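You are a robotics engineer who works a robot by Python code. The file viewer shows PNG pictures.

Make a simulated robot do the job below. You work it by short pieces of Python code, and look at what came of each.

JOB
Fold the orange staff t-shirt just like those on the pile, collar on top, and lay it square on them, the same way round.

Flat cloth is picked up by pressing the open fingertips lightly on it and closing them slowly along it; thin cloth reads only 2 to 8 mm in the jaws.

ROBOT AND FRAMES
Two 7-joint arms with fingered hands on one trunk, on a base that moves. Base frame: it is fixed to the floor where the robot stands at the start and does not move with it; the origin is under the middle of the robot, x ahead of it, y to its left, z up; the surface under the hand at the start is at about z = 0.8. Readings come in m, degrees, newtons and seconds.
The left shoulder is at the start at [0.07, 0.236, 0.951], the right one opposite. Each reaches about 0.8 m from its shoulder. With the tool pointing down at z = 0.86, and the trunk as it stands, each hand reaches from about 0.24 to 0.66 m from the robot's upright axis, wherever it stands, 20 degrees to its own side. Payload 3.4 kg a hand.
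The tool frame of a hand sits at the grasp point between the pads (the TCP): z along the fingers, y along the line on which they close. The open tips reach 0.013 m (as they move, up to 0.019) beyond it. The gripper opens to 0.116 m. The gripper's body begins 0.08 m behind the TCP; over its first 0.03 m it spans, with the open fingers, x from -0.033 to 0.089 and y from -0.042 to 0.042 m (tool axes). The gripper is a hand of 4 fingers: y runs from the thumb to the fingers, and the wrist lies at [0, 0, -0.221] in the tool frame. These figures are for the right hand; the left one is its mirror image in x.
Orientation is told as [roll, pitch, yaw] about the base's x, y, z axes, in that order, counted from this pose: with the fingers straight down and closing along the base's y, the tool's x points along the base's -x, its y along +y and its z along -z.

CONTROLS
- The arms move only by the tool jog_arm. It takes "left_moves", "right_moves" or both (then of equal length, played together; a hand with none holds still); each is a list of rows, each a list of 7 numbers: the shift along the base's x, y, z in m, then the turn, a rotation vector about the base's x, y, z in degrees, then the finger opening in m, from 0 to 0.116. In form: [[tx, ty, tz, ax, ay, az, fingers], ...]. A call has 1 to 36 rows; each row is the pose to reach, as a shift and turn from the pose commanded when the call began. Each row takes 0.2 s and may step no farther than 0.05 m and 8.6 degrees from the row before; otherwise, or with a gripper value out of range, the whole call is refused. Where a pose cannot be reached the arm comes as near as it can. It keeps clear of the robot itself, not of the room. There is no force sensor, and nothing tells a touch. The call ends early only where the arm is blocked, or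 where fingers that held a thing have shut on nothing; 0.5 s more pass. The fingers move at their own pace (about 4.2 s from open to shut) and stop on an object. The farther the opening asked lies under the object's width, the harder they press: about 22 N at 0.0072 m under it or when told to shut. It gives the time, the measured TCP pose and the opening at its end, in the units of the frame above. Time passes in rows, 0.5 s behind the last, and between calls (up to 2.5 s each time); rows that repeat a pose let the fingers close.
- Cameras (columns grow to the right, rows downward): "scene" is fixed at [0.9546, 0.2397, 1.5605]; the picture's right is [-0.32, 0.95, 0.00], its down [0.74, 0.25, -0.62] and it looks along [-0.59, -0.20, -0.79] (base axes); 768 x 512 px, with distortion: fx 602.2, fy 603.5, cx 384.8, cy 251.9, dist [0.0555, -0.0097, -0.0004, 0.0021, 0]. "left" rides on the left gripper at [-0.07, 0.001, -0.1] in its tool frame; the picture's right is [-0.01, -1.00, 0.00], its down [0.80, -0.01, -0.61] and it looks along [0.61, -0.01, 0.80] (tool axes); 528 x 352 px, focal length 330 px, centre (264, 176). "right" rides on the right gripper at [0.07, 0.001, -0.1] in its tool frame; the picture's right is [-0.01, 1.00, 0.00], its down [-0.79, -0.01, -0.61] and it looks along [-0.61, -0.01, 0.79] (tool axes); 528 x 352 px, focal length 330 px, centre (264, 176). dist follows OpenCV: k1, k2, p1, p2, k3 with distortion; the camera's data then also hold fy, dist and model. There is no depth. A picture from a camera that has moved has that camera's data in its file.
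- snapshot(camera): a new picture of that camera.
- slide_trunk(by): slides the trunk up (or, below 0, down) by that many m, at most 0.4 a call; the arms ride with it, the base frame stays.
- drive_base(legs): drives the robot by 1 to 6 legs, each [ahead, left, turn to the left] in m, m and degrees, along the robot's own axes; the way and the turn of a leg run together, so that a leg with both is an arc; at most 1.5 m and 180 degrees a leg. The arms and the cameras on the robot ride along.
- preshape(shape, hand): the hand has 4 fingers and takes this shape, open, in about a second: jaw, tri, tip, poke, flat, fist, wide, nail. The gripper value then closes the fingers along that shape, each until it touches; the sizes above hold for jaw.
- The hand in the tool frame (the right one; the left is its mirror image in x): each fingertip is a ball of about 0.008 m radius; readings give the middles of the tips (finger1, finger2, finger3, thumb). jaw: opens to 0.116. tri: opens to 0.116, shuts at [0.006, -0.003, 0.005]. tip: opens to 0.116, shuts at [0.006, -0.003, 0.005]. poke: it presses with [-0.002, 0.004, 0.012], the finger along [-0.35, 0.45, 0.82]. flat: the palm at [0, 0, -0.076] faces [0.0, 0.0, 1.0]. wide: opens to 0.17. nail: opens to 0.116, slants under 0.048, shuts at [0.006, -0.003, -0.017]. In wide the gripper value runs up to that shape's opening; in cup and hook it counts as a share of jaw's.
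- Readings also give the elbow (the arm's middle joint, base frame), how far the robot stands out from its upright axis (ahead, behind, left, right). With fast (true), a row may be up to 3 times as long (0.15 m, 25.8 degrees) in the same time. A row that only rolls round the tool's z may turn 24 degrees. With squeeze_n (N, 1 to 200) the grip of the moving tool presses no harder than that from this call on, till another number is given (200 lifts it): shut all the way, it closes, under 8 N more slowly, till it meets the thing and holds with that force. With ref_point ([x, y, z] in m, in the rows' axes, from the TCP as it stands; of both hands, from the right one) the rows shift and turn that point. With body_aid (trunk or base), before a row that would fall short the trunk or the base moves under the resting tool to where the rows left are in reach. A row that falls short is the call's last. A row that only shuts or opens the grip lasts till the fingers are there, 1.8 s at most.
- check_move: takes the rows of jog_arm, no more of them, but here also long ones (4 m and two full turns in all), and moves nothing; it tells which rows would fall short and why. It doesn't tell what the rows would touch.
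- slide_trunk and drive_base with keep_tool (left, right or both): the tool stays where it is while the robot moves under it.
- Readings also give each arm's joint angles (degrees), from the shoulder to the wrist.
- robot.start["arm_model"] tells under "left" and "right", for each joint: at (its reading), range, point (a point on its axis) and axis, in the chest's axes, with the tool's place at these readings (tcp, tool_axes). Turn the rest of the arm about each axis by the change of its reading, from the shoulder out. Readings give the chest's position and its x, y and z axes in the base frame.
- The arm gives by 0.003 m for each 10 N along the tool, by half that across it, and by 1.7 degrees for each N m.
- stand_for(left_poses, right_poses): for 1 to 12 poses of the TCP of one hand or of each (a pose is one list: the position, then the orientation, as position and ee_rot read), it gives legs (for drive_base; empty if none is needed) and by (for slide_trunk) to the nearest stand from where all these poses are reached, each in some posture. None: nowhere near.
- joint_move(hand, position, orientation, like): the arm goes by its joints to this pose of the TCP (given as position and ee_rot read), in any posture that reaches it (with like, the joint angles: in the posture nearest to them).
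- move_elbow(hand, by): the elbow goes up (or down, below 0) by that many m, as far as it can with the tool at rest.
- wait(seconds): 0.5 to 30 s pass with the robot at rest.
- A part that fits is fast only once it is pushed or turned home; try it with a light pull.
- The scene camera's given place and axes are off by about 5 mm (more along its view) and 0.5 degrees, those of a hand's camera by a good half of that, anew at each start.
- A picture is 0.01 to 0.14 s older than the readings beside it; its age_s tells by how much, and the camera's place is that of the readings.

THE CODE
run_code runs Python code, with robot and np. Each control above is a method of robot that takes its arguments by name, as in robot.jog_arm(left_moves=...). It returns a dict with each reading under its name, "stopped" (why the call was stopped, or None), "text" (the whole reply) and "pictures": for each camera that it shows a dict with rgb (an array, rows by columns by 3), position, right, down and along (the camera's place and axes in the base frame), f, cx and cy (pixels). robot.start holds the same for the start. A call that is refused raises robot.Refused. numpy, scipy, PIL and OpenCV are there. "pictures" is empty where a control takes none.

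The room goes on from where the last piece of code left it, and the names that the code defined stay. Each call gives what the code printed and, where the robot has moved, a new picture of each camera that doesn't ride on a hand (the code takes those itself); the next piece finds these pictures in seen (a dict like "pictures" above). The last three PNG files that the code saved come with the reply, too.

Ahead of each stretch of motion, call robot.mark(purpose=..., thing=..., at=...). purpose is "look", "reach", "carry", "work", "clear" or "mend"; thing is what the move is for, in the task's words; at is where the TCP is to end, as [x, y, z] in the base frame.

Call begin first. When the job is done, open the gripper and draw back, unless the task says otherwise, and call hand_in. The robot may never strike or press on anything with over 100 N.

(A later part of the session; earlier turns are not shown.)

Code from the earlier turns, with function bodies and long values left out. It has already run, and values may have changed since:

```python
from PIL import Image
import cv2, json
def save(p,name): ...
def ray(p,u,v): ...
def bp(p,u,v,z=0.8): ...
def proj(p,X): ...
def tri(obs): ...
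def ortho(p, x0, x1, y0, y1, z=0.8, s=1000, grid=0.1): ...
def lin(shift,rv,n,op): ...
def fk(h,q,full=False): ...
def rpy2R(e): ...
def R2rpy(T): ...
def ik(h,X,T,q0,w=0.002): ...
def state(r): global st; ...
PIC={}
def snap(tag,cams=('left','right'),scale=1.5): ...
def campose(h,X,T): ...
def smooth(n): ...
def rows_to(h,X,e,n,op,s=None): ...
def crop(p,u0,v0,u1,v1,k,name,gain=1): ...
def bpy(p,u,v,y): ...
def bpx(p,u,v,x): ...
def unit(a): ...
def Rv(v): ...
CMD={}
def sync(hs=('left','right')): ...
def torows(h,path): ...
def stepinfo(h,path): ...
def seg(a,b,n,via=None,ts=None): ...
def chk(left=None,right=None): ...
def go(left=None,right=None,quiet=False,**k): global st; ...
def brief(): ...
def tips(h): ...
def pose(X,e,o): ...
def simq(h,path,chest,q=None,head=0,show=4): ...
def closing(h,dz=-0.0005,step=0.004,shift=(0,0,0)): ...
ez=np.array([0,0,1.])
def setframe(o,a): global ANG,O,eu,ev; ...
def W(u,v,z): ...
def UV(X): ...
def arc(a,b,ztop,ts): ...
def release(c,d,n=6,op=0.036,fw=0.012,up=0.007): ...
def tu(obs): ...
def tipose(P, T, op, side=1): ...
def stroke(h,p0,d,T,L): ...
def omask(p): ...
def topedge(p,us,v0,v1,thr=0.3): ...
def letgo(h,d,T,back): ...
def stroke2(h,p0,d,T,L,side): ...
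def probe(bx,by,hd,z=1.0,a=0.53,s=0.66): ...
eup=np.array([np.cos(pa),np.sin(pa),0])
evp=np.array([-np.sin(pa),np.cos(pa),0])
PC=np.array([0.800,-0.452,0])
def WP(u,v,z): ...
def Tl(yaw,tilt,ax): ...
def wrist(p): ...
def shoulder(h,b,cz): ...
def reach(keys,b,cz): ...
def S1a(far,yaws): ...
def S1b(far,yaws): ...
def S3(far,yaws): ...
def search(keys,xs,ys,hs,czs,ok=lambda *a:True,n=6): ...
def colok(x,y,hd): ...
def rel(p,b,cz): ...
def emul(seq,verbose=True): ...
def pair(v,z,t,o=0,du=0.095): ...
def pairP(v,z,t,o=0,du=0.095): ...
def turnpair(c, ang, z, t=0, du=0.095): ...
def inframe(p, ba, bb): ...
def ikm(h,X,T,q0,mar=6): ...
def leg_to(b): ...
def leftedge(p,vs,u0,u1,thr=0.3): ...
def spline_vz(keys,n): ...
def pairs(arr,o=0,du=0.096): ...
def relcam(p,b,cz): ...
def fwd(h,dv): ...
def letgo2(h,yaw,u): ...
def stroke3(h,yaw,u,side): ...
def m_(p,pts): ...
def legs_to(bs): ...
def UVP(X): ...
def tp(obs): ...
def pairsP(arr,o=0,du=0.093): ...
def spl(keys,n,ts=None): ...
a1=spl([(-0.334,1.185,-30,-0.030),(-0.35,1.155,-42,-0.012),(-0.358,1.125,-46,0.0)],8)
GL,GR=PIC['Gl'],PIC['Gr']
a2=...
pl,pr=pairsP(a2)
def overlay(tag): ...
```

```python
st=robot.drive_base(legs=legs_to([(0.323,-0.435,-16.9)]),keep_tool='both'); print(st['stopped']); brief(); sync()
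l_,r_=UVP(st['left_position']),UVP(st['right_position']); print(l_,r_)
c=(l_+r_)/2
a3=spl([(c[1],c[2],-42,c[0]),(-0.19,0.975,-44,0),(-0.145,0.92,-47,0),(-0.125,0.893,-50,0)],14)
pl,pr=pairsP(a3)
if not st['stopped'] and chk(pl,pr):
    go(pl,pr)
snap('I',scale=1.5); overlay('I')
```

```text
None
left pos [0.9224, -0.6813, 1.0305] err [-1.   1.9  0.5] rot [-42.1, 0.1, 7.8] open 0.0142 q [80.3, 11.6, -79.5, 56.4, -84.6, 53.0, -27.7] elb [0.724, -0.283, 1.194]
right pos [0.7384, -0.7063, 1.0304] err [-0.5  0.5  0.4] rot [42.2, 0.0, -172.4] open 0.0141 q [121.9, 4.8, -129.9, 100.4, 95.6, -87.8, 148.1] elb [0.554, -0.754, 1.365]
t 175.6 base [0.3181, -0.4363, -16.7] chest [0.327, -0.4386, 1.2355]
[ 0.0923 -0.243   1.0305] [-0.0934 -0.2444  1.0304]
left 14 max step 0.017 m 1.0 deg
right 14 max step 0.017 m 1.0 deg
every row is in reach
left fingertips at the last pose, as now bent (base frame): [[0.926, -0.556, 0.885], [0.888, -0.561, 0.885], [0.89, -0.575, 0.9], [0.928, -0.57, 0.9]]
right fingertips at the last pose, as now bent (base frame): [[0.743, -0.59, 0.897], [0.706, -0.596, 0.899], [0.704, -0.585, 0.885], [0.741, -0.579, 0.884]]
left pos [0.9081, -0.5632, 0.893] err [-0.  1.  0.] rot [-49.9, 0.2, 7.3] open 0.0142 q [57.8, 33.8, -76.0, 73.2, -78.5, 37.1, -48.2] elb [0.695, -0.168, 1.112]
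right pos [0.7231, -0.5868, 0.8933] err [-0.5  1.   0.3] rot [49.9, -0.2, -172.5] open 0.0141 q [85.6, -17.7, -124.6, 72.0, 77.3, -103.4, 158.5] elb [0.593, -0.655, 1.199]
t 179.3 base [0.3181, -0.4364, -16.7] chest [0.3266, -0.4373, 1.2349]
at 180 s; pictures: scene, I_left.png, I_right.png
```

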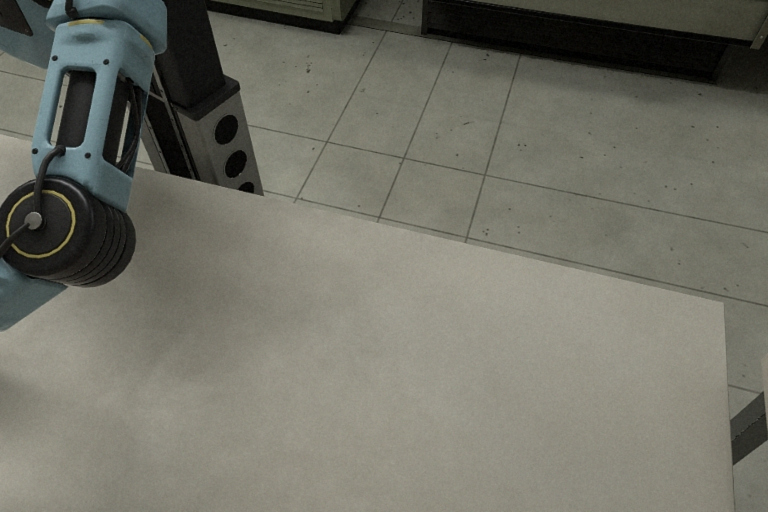

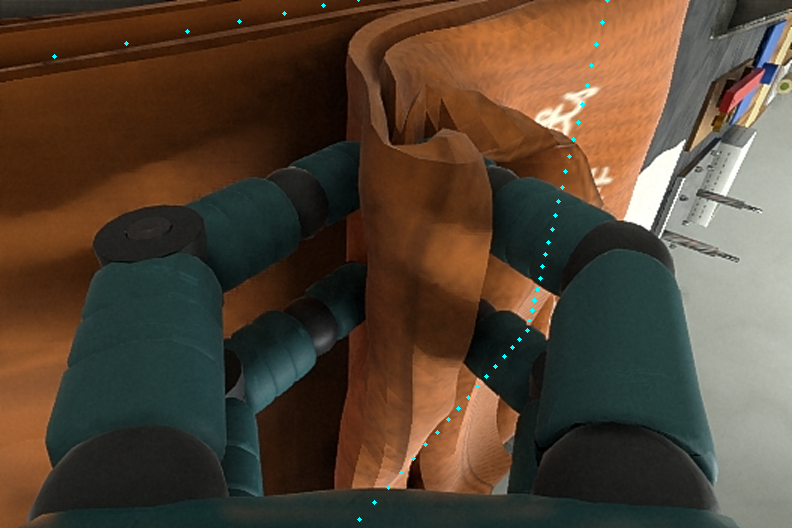

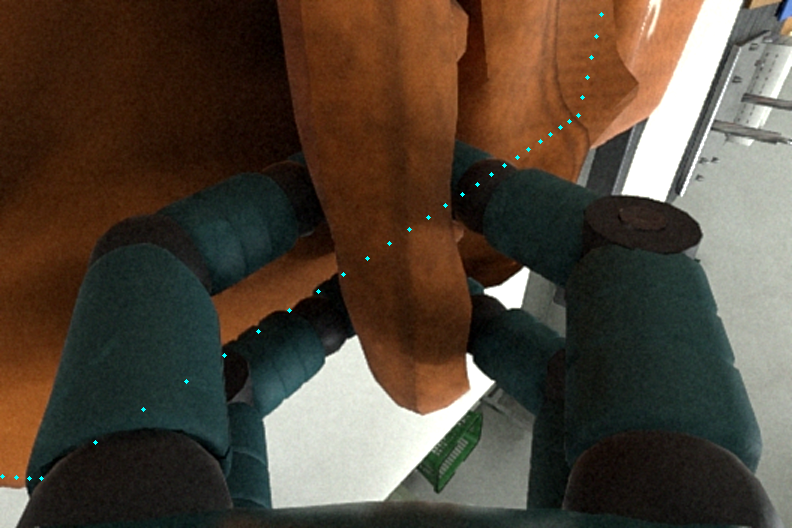

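```python
IL2,IR2=PIC['Il'],PIC['Ir']
def mP(p,pts,z): return [UVP(bp(p,u/1.5,v/1.5,z))[:2].round(3).tolist() for u,v in pts]
for z in (0.865,0.875,0.885,0.895):
    print(z,'fold L',mP(IL2,[(690,0),(665,100),(625,215)],z),'fold R',mP(IR2,[(703,0),(680,65),(645,118),(595,147)],z),'print',mP(IL2,[(597,92),(545,118),(607,178)],z))
for z in (0.86,0.87,0.88): print(z,'far side',mP(IL2,[(348,45),(400,12),(490,0)],z),'near side',mP(IR2,[(228,345),(330,275)],z))
print('pile far edge',mP(IL2,[(0,72),(170,42),(340,8)],0.85),mP(IL2,[(0,22),(150,3)],0.835))
print(UVP(IL2['position']),UVP(IR2['position']))
crop(IL2,200,0,480,200,4,'c1.png',1.1); crop(IR2,300,0,500,220,4,'c2.png',1.4)
```

```text
0.865 fold L [[0.102, -0.471], [0.025, -0.5], [-0.084, -0.498]] fold R [[-0.093, -0.521], [-0.14, -0.516], [-0.166, -0.455], [-0.154, -0.351]] print [[0.074, -0.327], [0.078, -0.264], [-0.006, -0.398]]
0.875 fold L [[0.109, -0.424], [0.041, -0.45], [-0.057, -0.448]] fold R [[-0.086, -0.47], [-0.127, -0.465], [-0.151, -0.411], [-0.14, -0.318]] print [[0.084, -0.296], [0.087, -0.24], [0.013, -0.359]]
0.885 fold L [[0.116, -0.377], [0.056, -0.4], [-0.03, -0.398]] fold R [[-0.078, -0.419], [-0.115, -0.415], [-0.136, -0.367], [-0.126, -0.285]] print [[0.094, -0.265], [0.097, -0.216], [0.032, -0.32]]
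0.895 fold L [[0.122, -0.33], [0.071, -0.35], [-0.002, -0.348]] fold R [[-0.071, -0.368], [-0.102, -0.364], [-0.12, -0.323], [-0.112, -0.252]] print [[0.104, -0.234], [0.106, -0.192], [0.05, -0.281]]
0.86 far side [[0.13, -0.142], [0.135, -0.163], [0.133, -0.21]] near side [[-0.125, -0.09], [-0.124, -0.129]]
0.87 far side [[0.134, -0.132], [0.138, -0.151], [0.136, -0.193]] near side [[-0.115, -0.085], [-0.114, -0.121]]
0.88 far side [[0.137, -0.122], [0.141, -0.139], [0.139, -0.176]] near side [[-0.104, -0.081], [-0.104, -0.112]]
pile far edge [[0.137, -0.07], [0.137, -0.101], [0.137, -0.15]] [[0.142, -0.077], [0.141, -0.106]]
[ 0.1628 -0.0475  0.9554] [-0.024  -0.0468  0.9577]
at 180 s; pictures: c1.png, c2.png
```

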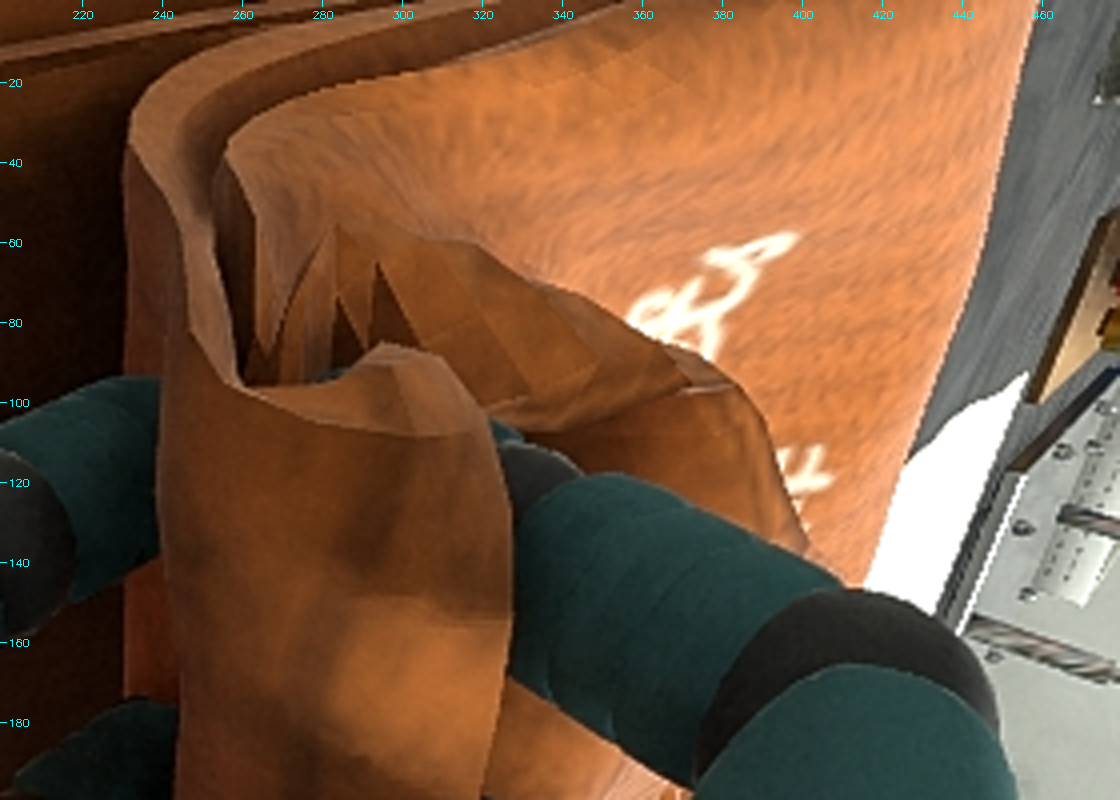

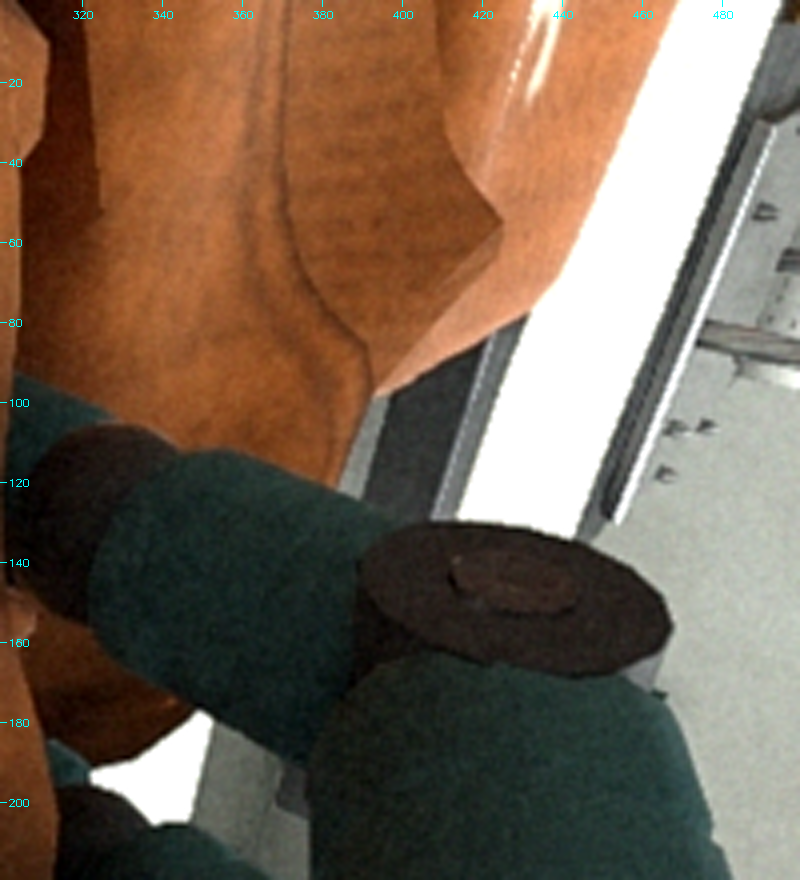

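```python
a4=np.array([(-0.125+0.014*t,0.893-0.003*t,-50-3*t,0) for t in smooth(4)])
pl,pr=pairsP(a4)
def letgo3(p,yaw,u):
    X,T0,_=p[-1]
    a=p+[(X+evp*0.003*i+ez*0.0025*i,T0,[0.019,0.024,0.029,0.034,0.039][i-1]) for i in range(1,6)]
    b=(a[-1][0]+evp*0.03+ez*0.035,Tl(yaw,-42,eup),0.055)
    c=(WP(u,-0.125,0.965),Tl(yaw,0,eup),0.09)
    return a+seg(a[-1],b,4,via=a[-1][0]+evp*0.025+ez*0.008,ts=[0.2,0.45,0.72,1])+seg(b,c,9,via=b[0]+ez*0.035,ts=[0.14,0.29,0.44,0.58,0.71,0.83,0.92,0.98,1])
pl=letgo3(pl,7.3,0.088); pr=letgo3(pr,187.3,-0.088)
if chk(pl,pr):
    robot.mark(purpose="work",thing="let go of the folded orange t-shirt on the pile and smooth its collar end",at=list(pr[-1][0]))
    go(pl,pr); snap('J',scale=1.5); overlay('J')
```

```text
left 22 max step 0.014 m 6.3 deg
right 22 max step 0.014 m 6.3 deg
every row is in reach
left fingertips at the last pose, as now bent (base frame): [[0.92, -0.552, 0.963], [0.883, -0.557, 0.963], [0.885, -0.577, 0.962], [0.923, -0.572, 0.962]]
right fingertips at the last pose, as now bent (base frame): [[0.748, -0.592, 0.963], [0.711, -0.598, 0.963], [0.709, -0.58, 0.963], [0.745, -0.573, 0.963]]
left pos [0.902, -0.5637, 0.9652] err [-1.2  1.1  0.2] rot [-0.1, -0.1, 7.1] open 0.0901 q [85.0, 4.3, -90.7, 46.5, -93.1, 85.5, -23.9] elb [0.717, -0.318, 1.212]
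right pos [0.7282, -0.5861, 0.9657] err [-0.4  1.1  0.7] rot [0.1, -0.2, -172.7] open 0.0902 q [84.9, 22.4, -92.8, 99.2, 84.6, -86.2, 143.1] elb [0.551, -0.834, 1.212]
t 189.2 base [0.3181, -0.4364, -16.7] chest [0.3266, -0.4387, 1.2368]
at 189 s; pictures: scene, J_left.png, J_right.png
```

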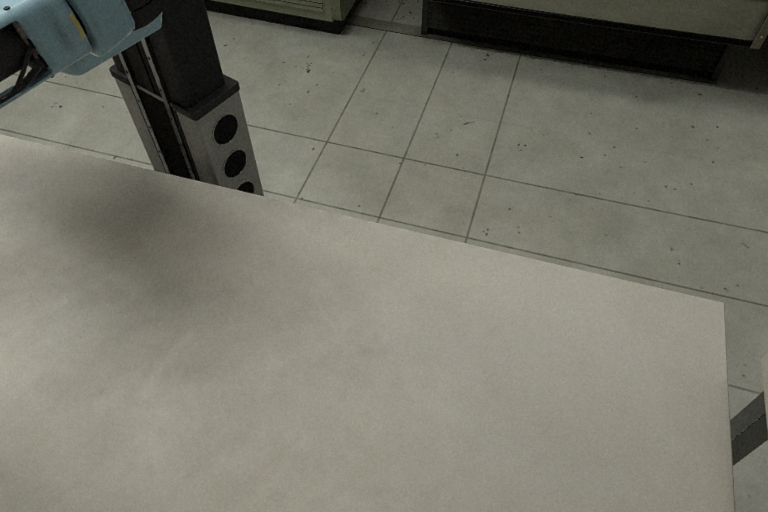

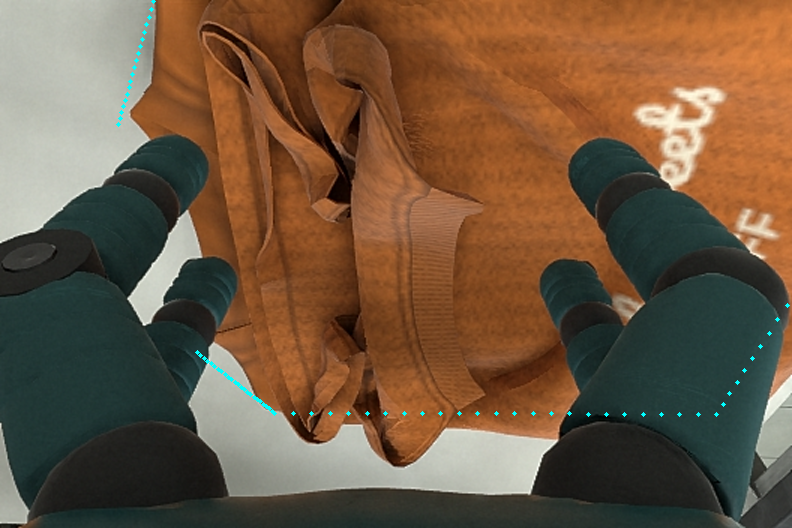

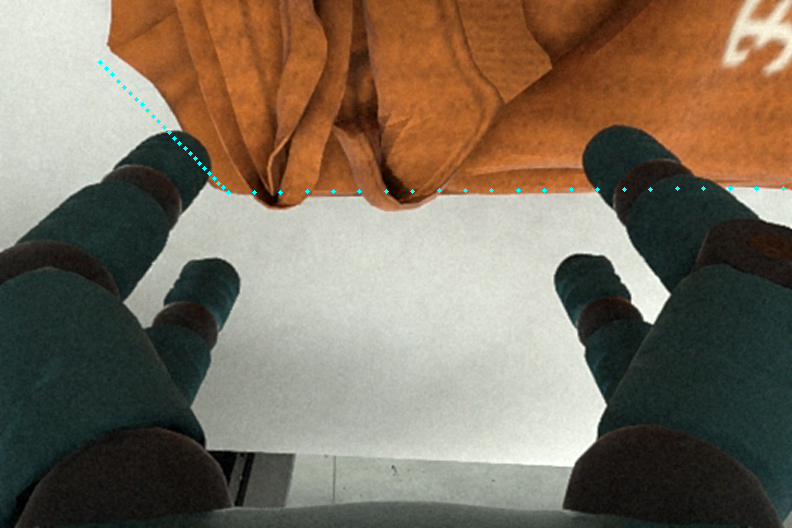

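```python
JL2,JR2=PIC['Jl'],PIC['Jr']
print('near collar tip',tp([(JL2,485/1.5,395/1.5),(JR2,552/1.5,69/1.5)]))
print('near neck',tp([(JL2,457/1.5,408/1.5),(JR2,506/1.5,104/1.5)]))
print('near shoulder U',tp([(JL2,400/1.5,465/1.5),(JR2,395/1.5,209/1.5)]))
print('near hem U',tp([(JL2,312/1.5,442/1.5),(JR2,277/1.5,207/1.5)]))
print('pile collar tip',tp([(JL2,213/1.5,343/1.5),(JR2,108/1.5,47/1.5)]))
for z in (0.87,0.88,0.89,0.90):
    print(z,'far tip',mP(JL2,[(484,207),(432,186)],z),'neck mid',mP(JL2,[(455,285)],z),'far shoulder',mP(JL2,[(375,35),(310,35)],z),'crease',mP(JL2,[(353,170),(358,300)],z),'hem',mP(JL2,[(203,35),(225,190),(258,330)],z),'print',mP(JL2,[(712,95),(655,110),(770,220)],z),mP(JR2,[(735,60),(775,70)],z))
Image.fromarray(ortho(JL2,0.62,1.0,-0.85,-0.40,z=0.88,s=2200,grid=0.05)).save('o1.png')
crop(JL2,120,0,380,180,4,'c1.png',1.1); crop(JR2,90,0,400,160,4,'c2.png',1.6)
```

```text
near collar tip (array([-0.0692, -0.176 ,  0.8878]), [[1.6, 0.4], [-2.6, -0.2]])
near neck (array([-0.0815, -0.1615,  0.8874]), [[1.8, 0.4], [-2.9, -0.2]])
near shoulder U (array([-0.1168, -0.125 ,  0.9017]), [[-2.7, 0.1], [4.3, -0.2]])
near hem U (array([-0.1299, -0.0706,  0.8778]), [[0.0, -0.0], [-0.1, 0.0]])
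pile collar tip (array([-0.0698, -0.0081,  0.849 ]), [[-3.1, 1.1], [5.0, -0.8]])
0.87 far tip [[0.042, -0.164], [0.053, -0.14]] neck mid [[-0.004, -0.154]] far shoulder [[0.114, -0.116], [0.114, -0.092]] crease [[0.06, -0.106], [-0.014, -0.105]] hem [[0.114, -0.054], [0.05, -0.049], [-0.036, -0.049]] print [[0.093, -0.248], [0.087, -0.227], [0.036, -0.297]] [[-0.072, -0.251], [-0.076, -0.268]]
0.88 far tip [[0.048, -0.162], [0.058, -0.139]] neck mid [[0.005, -0.153]] far shoulder [[0.117, -0.117], [0.116, -0.094]] crease [[0.065, -0.107], [-0.005, -0.106]] hem [[0.116, -0.057], [0.056, -0.052], [-0.026, -0.053]] print [[0.096, -0.241], [0.091, -0.222], [0.042, -0.288]] [[-0.069, -0.245], [-0.073, -0.261]]
0.89 far tip [[0.054, -0.16], [0.063, -0.138]] neck mid [[0.013, -0.151]] far shoulder [[0.119, -0.117], [0.119, -0.096]] crease [[0.07, -0.107], [0.004, -0.107]] hem [[0.118, -0.061], [0.061, -0.056], [-0.016, -0.057]] print [[0.1, -0.235], [0.094, -0.217], [0.048, -0.279]] [[-0.066, -0.238], [-0.07, -0.253]]
0.9 far tip [[0.06, -0.158], [0.069, -0.137]] neck mid [[0.021, -0.15]] far shoulder [[0.121, -0.117], [0.121, -0.097]] crease [[0.075, -0.108], [0.012, -0.108]] hem [[0.121, -0.064], [0.067, -0.06], [-0.006, -0.061]] print [[0.103, -0.228], [0.098, -0.211], [0.055, -0.27]] [[-0.064, -0.232], [-0.067, -0.246]]
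at 189 s; pictures: o1.png, c1.png, c2.png
```

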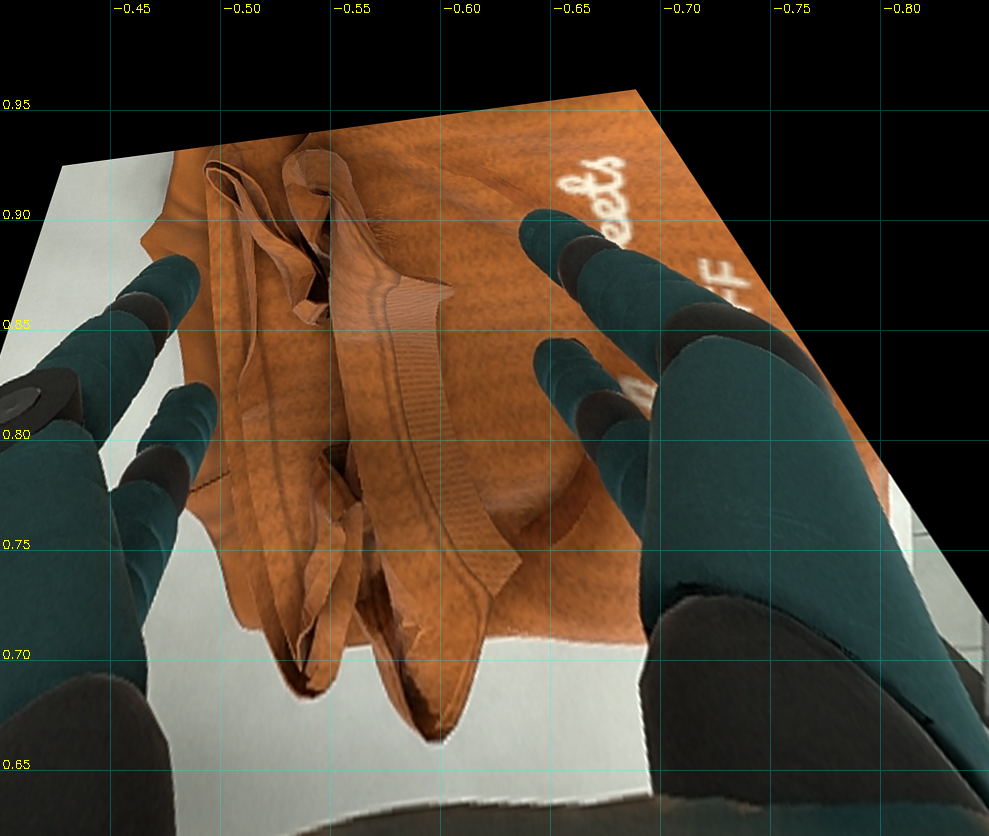

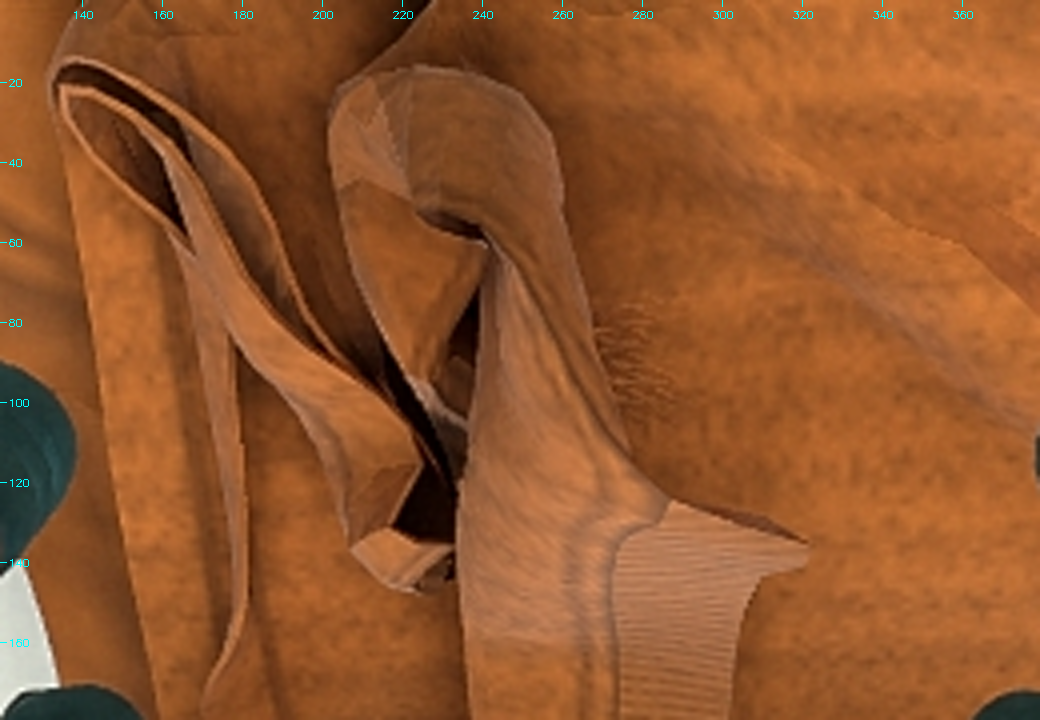

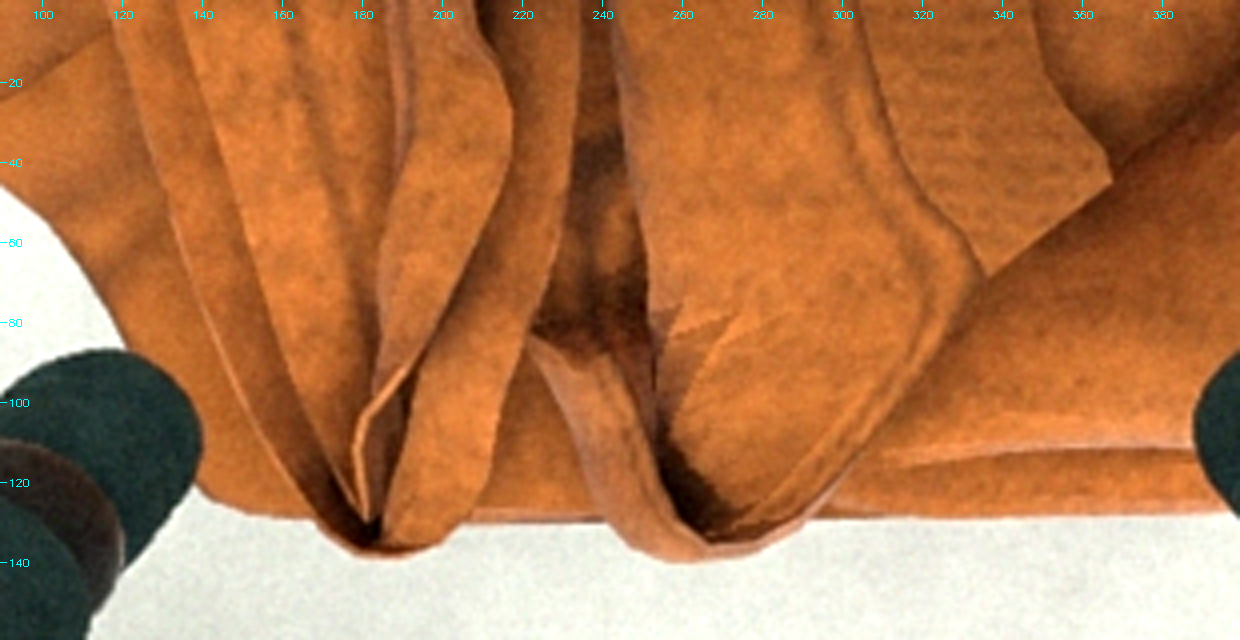

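```python
op=0.07
def sideP(T): return 1 if (T@[0,1,0])@evp<0 else -1
def strokeP(yaw,u,keys,lean=0):
    out=[]
    for v,z,t in keys:
        T=Rv(evp*lean)@Tl(yaw,t,eup); out.append(tipose(WP(u,v,z),T,op,sideP(T)))
    return out
kL=strokeP(7.3,0.084,[(-0.187,0.884,6),(-0.10,0.885,2)],lean=-5); kR=strokeP(187.3,-0.086,[(-0.197,0.884,6),(-0.10,0.885,2)])
print(kL[0][1]@[0,0,1])
pl=seg(CMD['left'],kL[0],8,via=kL[0][0]+ez*0.04)+seg(kL[0],kL[1],12); pr=seg(CMD['right'],kR[0],8,via=kR[0][0]+ez*0.04)+seg(kR[0],kR[1],12)
ok=chk(pl,pr)
print([reach({'left':kL,'right':kR},st['robot x, y, heading'],cz) for cz in (1.236,1.18,1.15)])
```

```text
[ 0.0727  0.1147 -0.9907]
left 20 max step 0.012 m 1.3 deg
right 20 max step 0.013 m 1.0 deg
every row is in reach
left fingertips at the last pose, as now bent (base frame): [[0.902, -0.442, 0.89], [0.865, -0.447, 0.887], [0.878, -0.551, 0.883], [0.916, -0.547, 0.886]]
right fingertips at the last pose, as now bent (base frame): [[0.747, -0.568, 0.885], [0.71, -0.572, 0.885], [0.696, -0.468, 0.889], [0.733, -0.465, 0.889]]
[[0.587, 0.517, 0.439, 0.451], [0.578, 0.506, 0.426, 0.439], [0.575, 0.503, 0.423, 0.435]]
at 189 s; pictures: scene
```

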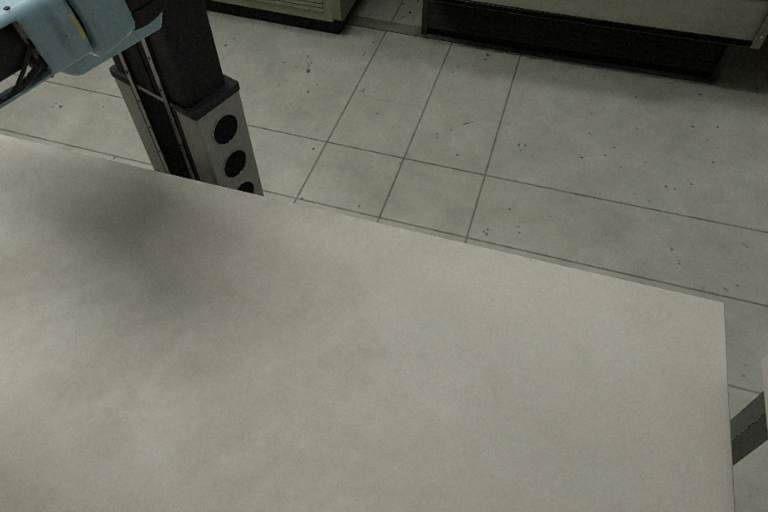

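```python
kL=strokeP(7.3,0.082,[(-0.182,0.884,3),(-0.095,0.885,1)],lean=-6); kR=strokeP(187.3,-0.086,[(-0.197,0.884,5),(-0.105,0.885,1)])
pl=seg(CMD['left'],kL[0],8,via=kL[0][0]+ez*0.04)+seg(kL[0],kL[1],12); pr=seg(CMD['right'],kR[0],8,via=kR[0][0]+ez*0.04)+seg(kR[0],kR[1],12)
if chk(pl,pr):
    go(pl,pr); snap('K',scale=1.5); overlay('K')
```

```text
left 20 max step 0.012 m 1.1 deg
right 20 max step 0.013 m 0.8 deg
every row is in reach
left fingertips at the last pose, as now bent (base frame): [[0.899, -0.437, 0.889], [0.862, -0.443, 0.885], [0.875, -0.546, 0.883], [0.913, -0.542, 0.887]]
right fingertips at the last pose, as now bent (base frame): [[0.748, -0.573, 0.885], [0.71, -0.577, 0.885], [0.697, -0.473, 0.887], [0.734, -0.47, 0.887]]
left pos [0.887, -0.4915, 0.8907] err [-0.4  1.8 -0. ] rot [1.1, -6.0, 7.4] open 0.0701 q [80.3, 21.9, -97.8, 72.8, -101.8, 76.1, -12.1] elb [0.728, -0.233, 1.186]
right pos [0.7223, -0.5236, 0.8909] err [-0.3  0.9  0.2] rot [-1.1, 0.2, -172.7] open 0.0699 q [77.7, 11.7, -98.1, 91.8, 77.7, -78.9, 148.1] elb [0.5691, -0.786, 1.173]
t 193.7 base [0.3181, -0.4364, -16.7] chest [0.3265, -0.4384, 1.2346]
at 195 s; pictures: scene, K_left.png, K_right.png
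```

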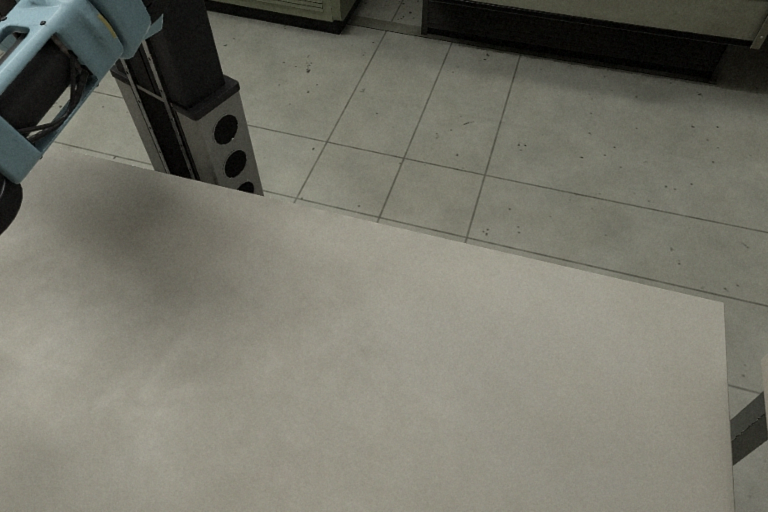

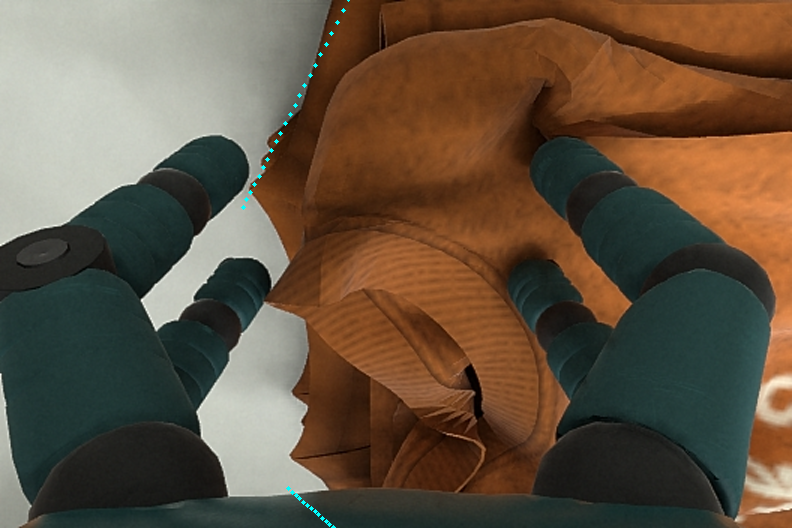

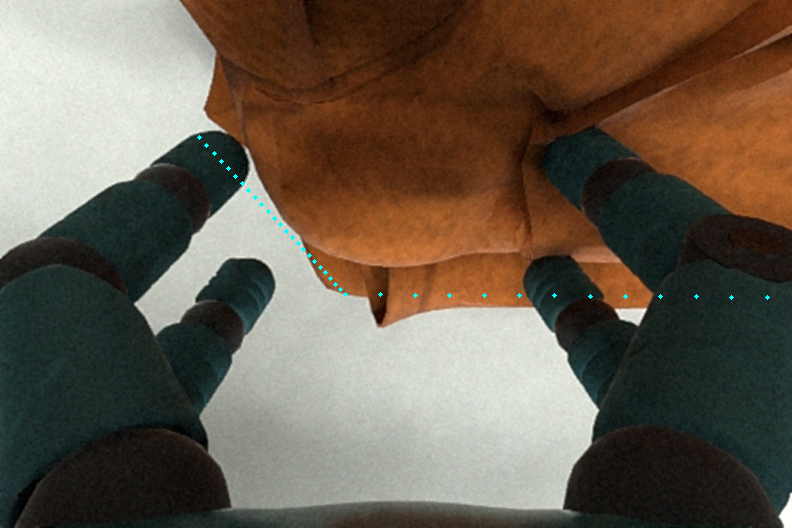

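```python
kL2=strokeP(7.3,0.088,[(-0.048,0.8835,3)],lean=-4)[0]; kR2=strokeP(187.3,-0.09,[(-0.055,0.8835,3)])[0]
eL=(WP(0.125,-0.10,1.03),Tl(7.3,-8,eup),0.116); eR=(WP(-0.075,-0.10,1.03),Tl(187.3,-8,eup),0.116)
pl=seg(CMD['left'],kL2,7)+seg(kL2,eL,10,via=kL2[0]+ez*0.08+evp*0.005); pr=seg(CMD['right'],kR2,7)+seg(kR2,eR,10,via=kR2[0]+ez*0.08+evp*0.005)
for p in (pl,pr):
    for i in range(7,11): p[i]=(p[i][0],p[i][1],0.07)
if chk(pl,pr):
    go(pl,pr); snap('L',scale=1.5); overlay('L')
```

```text
left 17 max step 0.024 m 1.5 deg
right 17 max step 0.022 m 1.4 deg
every row is in reach
left fingertips at the last pose, as now bent (base frame): [[0.95, -0.491, 1.019], [0.912, -0.496, 1.019], [0.923, -0.579, 1.031], [0.961, -0.575, 1.031]]
right fingertips at the last pose, as now bent (base frame): [[0.763, -0.6, 1.031], [0.725, -0.605, 1.032], [0.714, -0.52, 1.02], [0.751, -0.516, 1.019]]
left pos [0.936, -0.5336, 1.0298] err [-0.7  1.7 -0.2] rot [-7.9, 0.0, 7.3] open 0.116 q [90.1, 14.3, -86.7, 52.4, -88.3, 85.6, -28.0] elb [0.729, -0.271, 1.238]
right pos [0.7382, -0.5594, 1.0303] err [-0.1  1.3  0.3] rot [7.9, -0.1, -172.7] open 0.1154 q [91.8, 12.1, -89.2, 93.5, 87.5, -97.8, 147.2] elb [0.575, -0.79, 1.245]
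t 201.8 base [0.3181, -0.4364, -16.7] chest [0.3267, -0.4385, 1.2355]
at 202 s; pictures: scene, L_left.png, L_right.png
```

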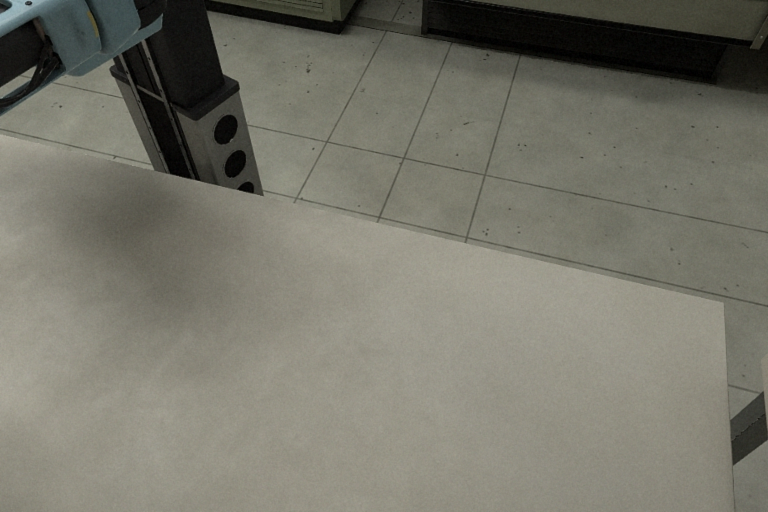

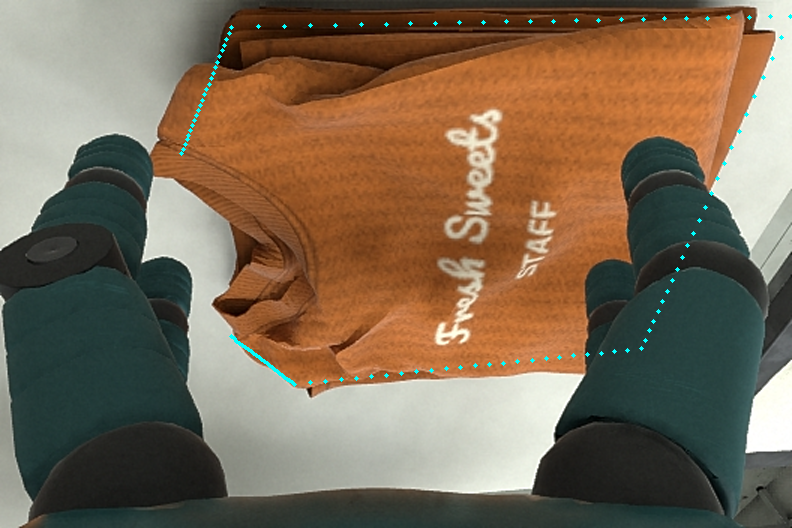

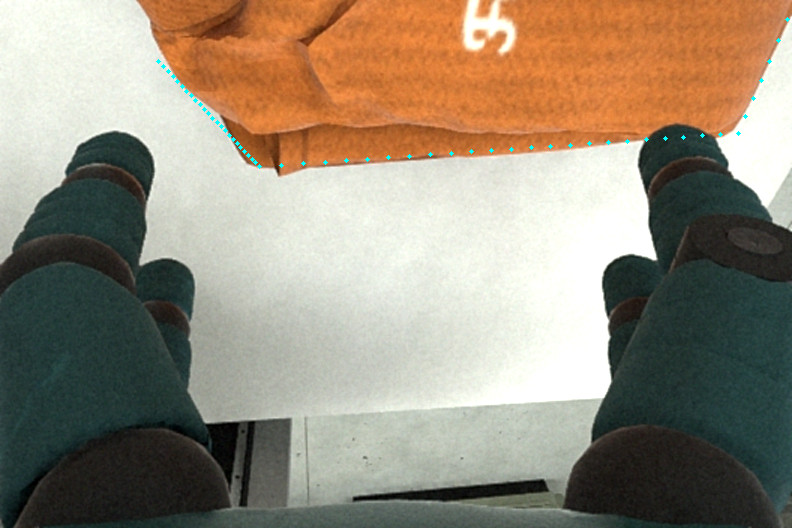

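```python
LL,LR2=PIC['Ll'],PIC['Lr']
def orthoP(p,z,s=2600,gain=1.0):
    us=0.19-np.arange(int(0.38*s))/s; vs=0.06-np.arange(int(0.46*s))/s
    UU,VV=np.meshgrid(us,vs,indexing='ij'); X=PC+UU.reshape(-1,1)*eup+VV.reshape(-1,1)*evp+z*ez
    uv,zc=proj(p,X); uv[zc<0.01]=-10
    im=cv2.remap(np.clip(p['rgb']*gain,0,255).astype(np.uint8),uv[:,0].reshape(UU.shape).astype(np.float32),uv[:,1].reshape(UU.shape).astype(np.float32),cv2.INTER_CUBIC)
    k=np.array([(-0.074,-0.003),(-0.138,-0.04),(-0.138,-0.352),(0.138,-0.352),(0.138,-0.04),(0.074,-0.003)])
    pts=np.stack([(0.06-k[:,1])*s,(0.19-k[:,0])*s],1).astype(np.int32); cv2.polylines(im,[pts],True,(0,255,255),1)
    for v in np.arange(0.05,-0.4,-0.05): cv2.putText(im,'%.2f'%v,(int((0.06-v)*s)-12,14),0,0.45,(0,0,255),1); cv2.line(im,(int((0.06-v)*s),16),(int((0.06-v)*s),26),(0,0,255),1)
    for u in np.arange(0.15,-0.19,-0.05): cv2.putText(im,'%.2f'%u,(12,int((0.19-u)*s)+4),0,0.45,(0,0,255),1); cv2.line(im,(0,int((0.19-u)*s)),(10,int((0.19-u)*s)),(0,0,255),1)
    return im
Image.fromarray(orthoP(LL,0.872)).save('o1.png')
crop(LL,90,0,310,280,4,'c1.png',1.1); crop(LR2,80,0,330,130,5,'c2.png',1.1)
print('F',tp([(LL,455/1.5,335/1.5),(LR2,488/1.5,38/1.5)]))
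print('hem corner',tp([(LL,311/1.5,397/1.5),(LR2,279/1.5,175/1.5)]))
print('pleat',tp([(LL,336/1.5,353/1.5),(LR2,305/1.5,45/1.5)]))
print('near neck',tp([(LL,233/1.5,335/1.5),(LR2,155/1.5,32/1.5)]))
```

```text
F (array([-0.0644, -0.1641,  0.8808]), [[-0.3, -0.1], [0.5, 0.0]])
hem corner (array([-0.1363, -0.0532,  0.8661]), [[-0.6, 0.1], [0.8, -0.1]])
pleat (array([-0.0617, -0.0771,  0.8899]), [[-0.8, 0.1], [1.2, -0.1]])
near neck (array([-0.0588, -0.0067,  0.866 ]), [[0.3, -0.1], [-0.4, 0.1]])
at 202 s; pictures: o1.png, c1.png, c2.png
```

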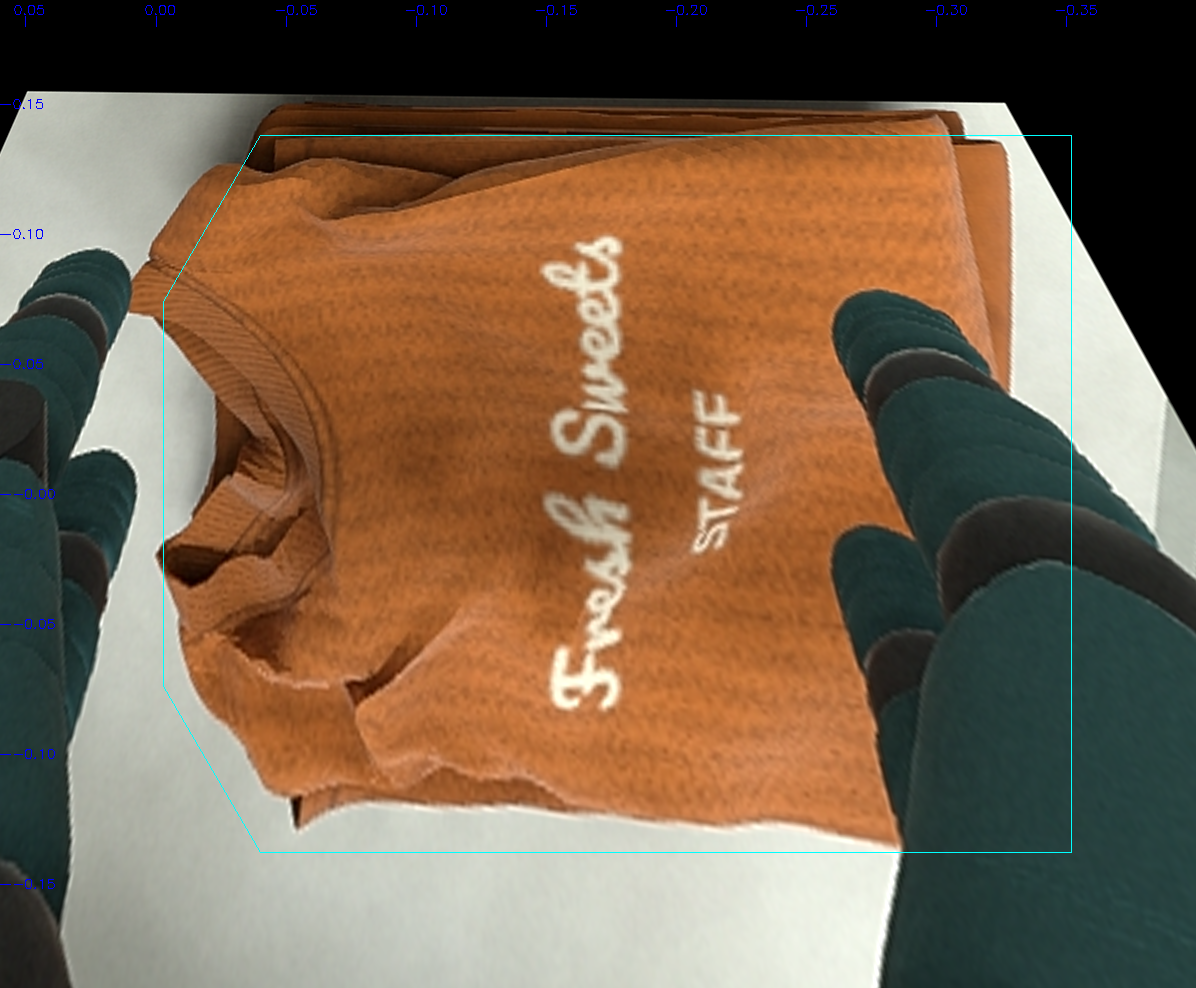

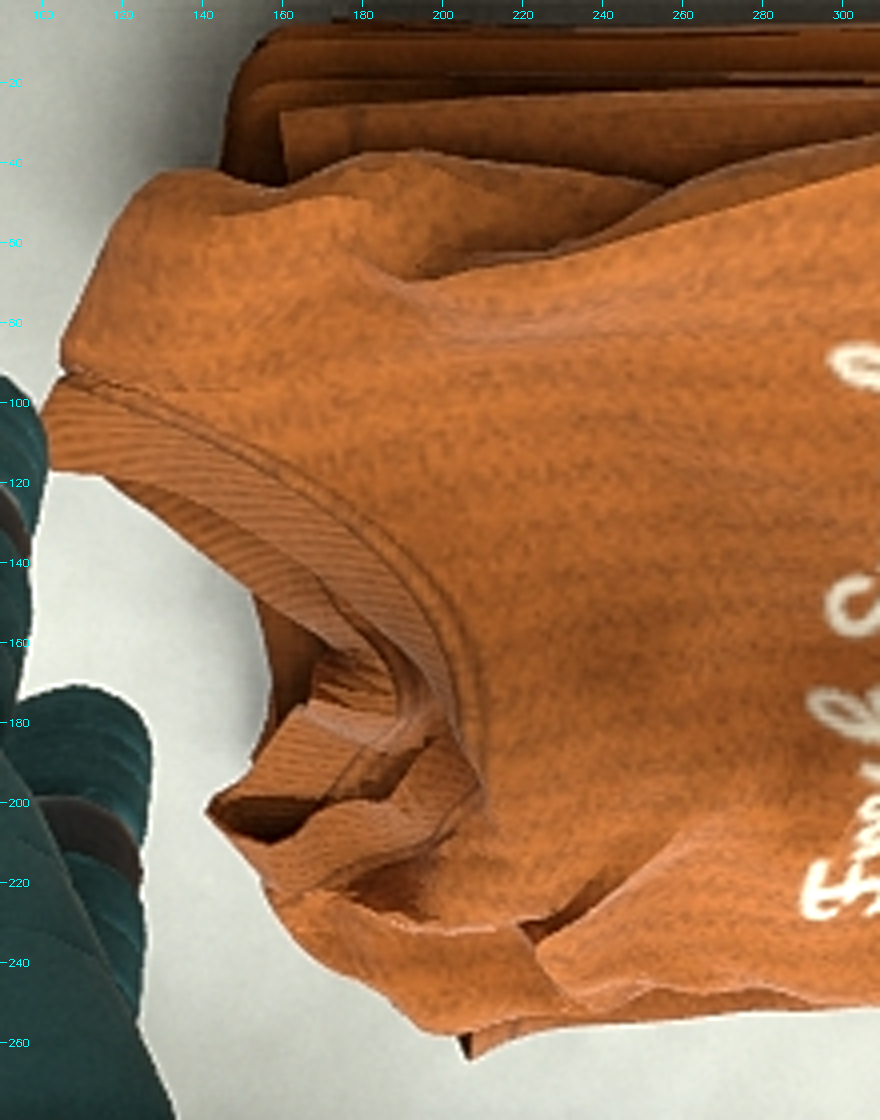

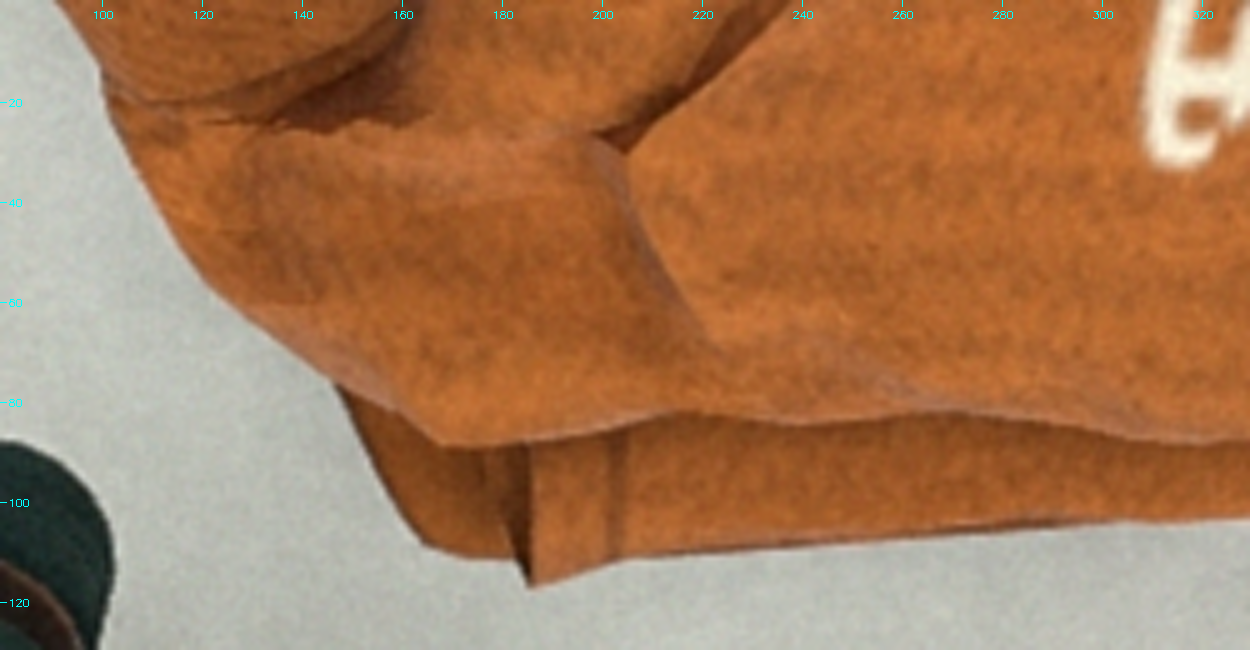

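```python
for z in (0.86,0.87,0.88): print(z,'far fold',mP(LL,[(745,12),(730,85),(712,170)],z),'near fold',mP(LR2,[(790,12),(765,75),(735,130)],z))
print('pile end',mP(LL,[(774,33),(745,120)],0.848))
robot.mark(purpose="mend",thing="smooth the top of the folded orange t-shirt back to the pile's end",at=list(WP(0.08,-0.30,0.885)))
st=robot.drive_base(legs=legs_to([(0.324,-0.54,-16.7)])); print(st['stopped']); sync(); brief()
snap('M',scale=1.5); overlay('M')
ML,MR=PIC['Ml'],PIC['Mr']
Image.fromarray(orthoP(ML,0.872)).save('o1.png')
```

```text
0.86 far fold [[0.143, -0.313], [0.103, -0.322], [0.047, -0.335]] near fold [[-0.063, -0.342], [-0.097, -0.343], [-0.131, -0.339]]
0.87 far fold [[0.145, -0.304], [0.107, -0.313], [0.053, -0.326]] near fold [[-0.061, -0.332], [-0.093, -0.334], [-0.126, -0.329]]
0.88 far fold [[0.147, -0.296], [0.11, -0.304], [0.058, -0.316]] near fold [[-0.059, -0.323], [-0.09, -0.324], [-0.121, -0.32]]
pile end [[0.129, -0.348], [0.076, -0.354]]
None
left pos [0.9414, -0.6344, 1.03] err [0. 0. 0.] rot [-8.0, -0.1, 7.4] open 0.116 q [90.2, 14.4, -86.7, 52.6, -88.4, 85.5, -27.9] elb [0.735, -0.373, 1.238]
right pos [0.7436, -0.6601, 1.0305] err [0. 0. 0.] rot [8.1, -0.1, -172.8] open 0.1154 q [91.9, 12.1, -89.3, 93.5, 87.5, -97.8, 147.2] elb [0.581, -0.892, 1.245]
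t 203.7 base [0.3246, -0.5389, -16.9] chest [0.3321, -0.5391, 1.2355]
at 204 s; pictures: scene, M_left.png, M_right.png, o1.png
```

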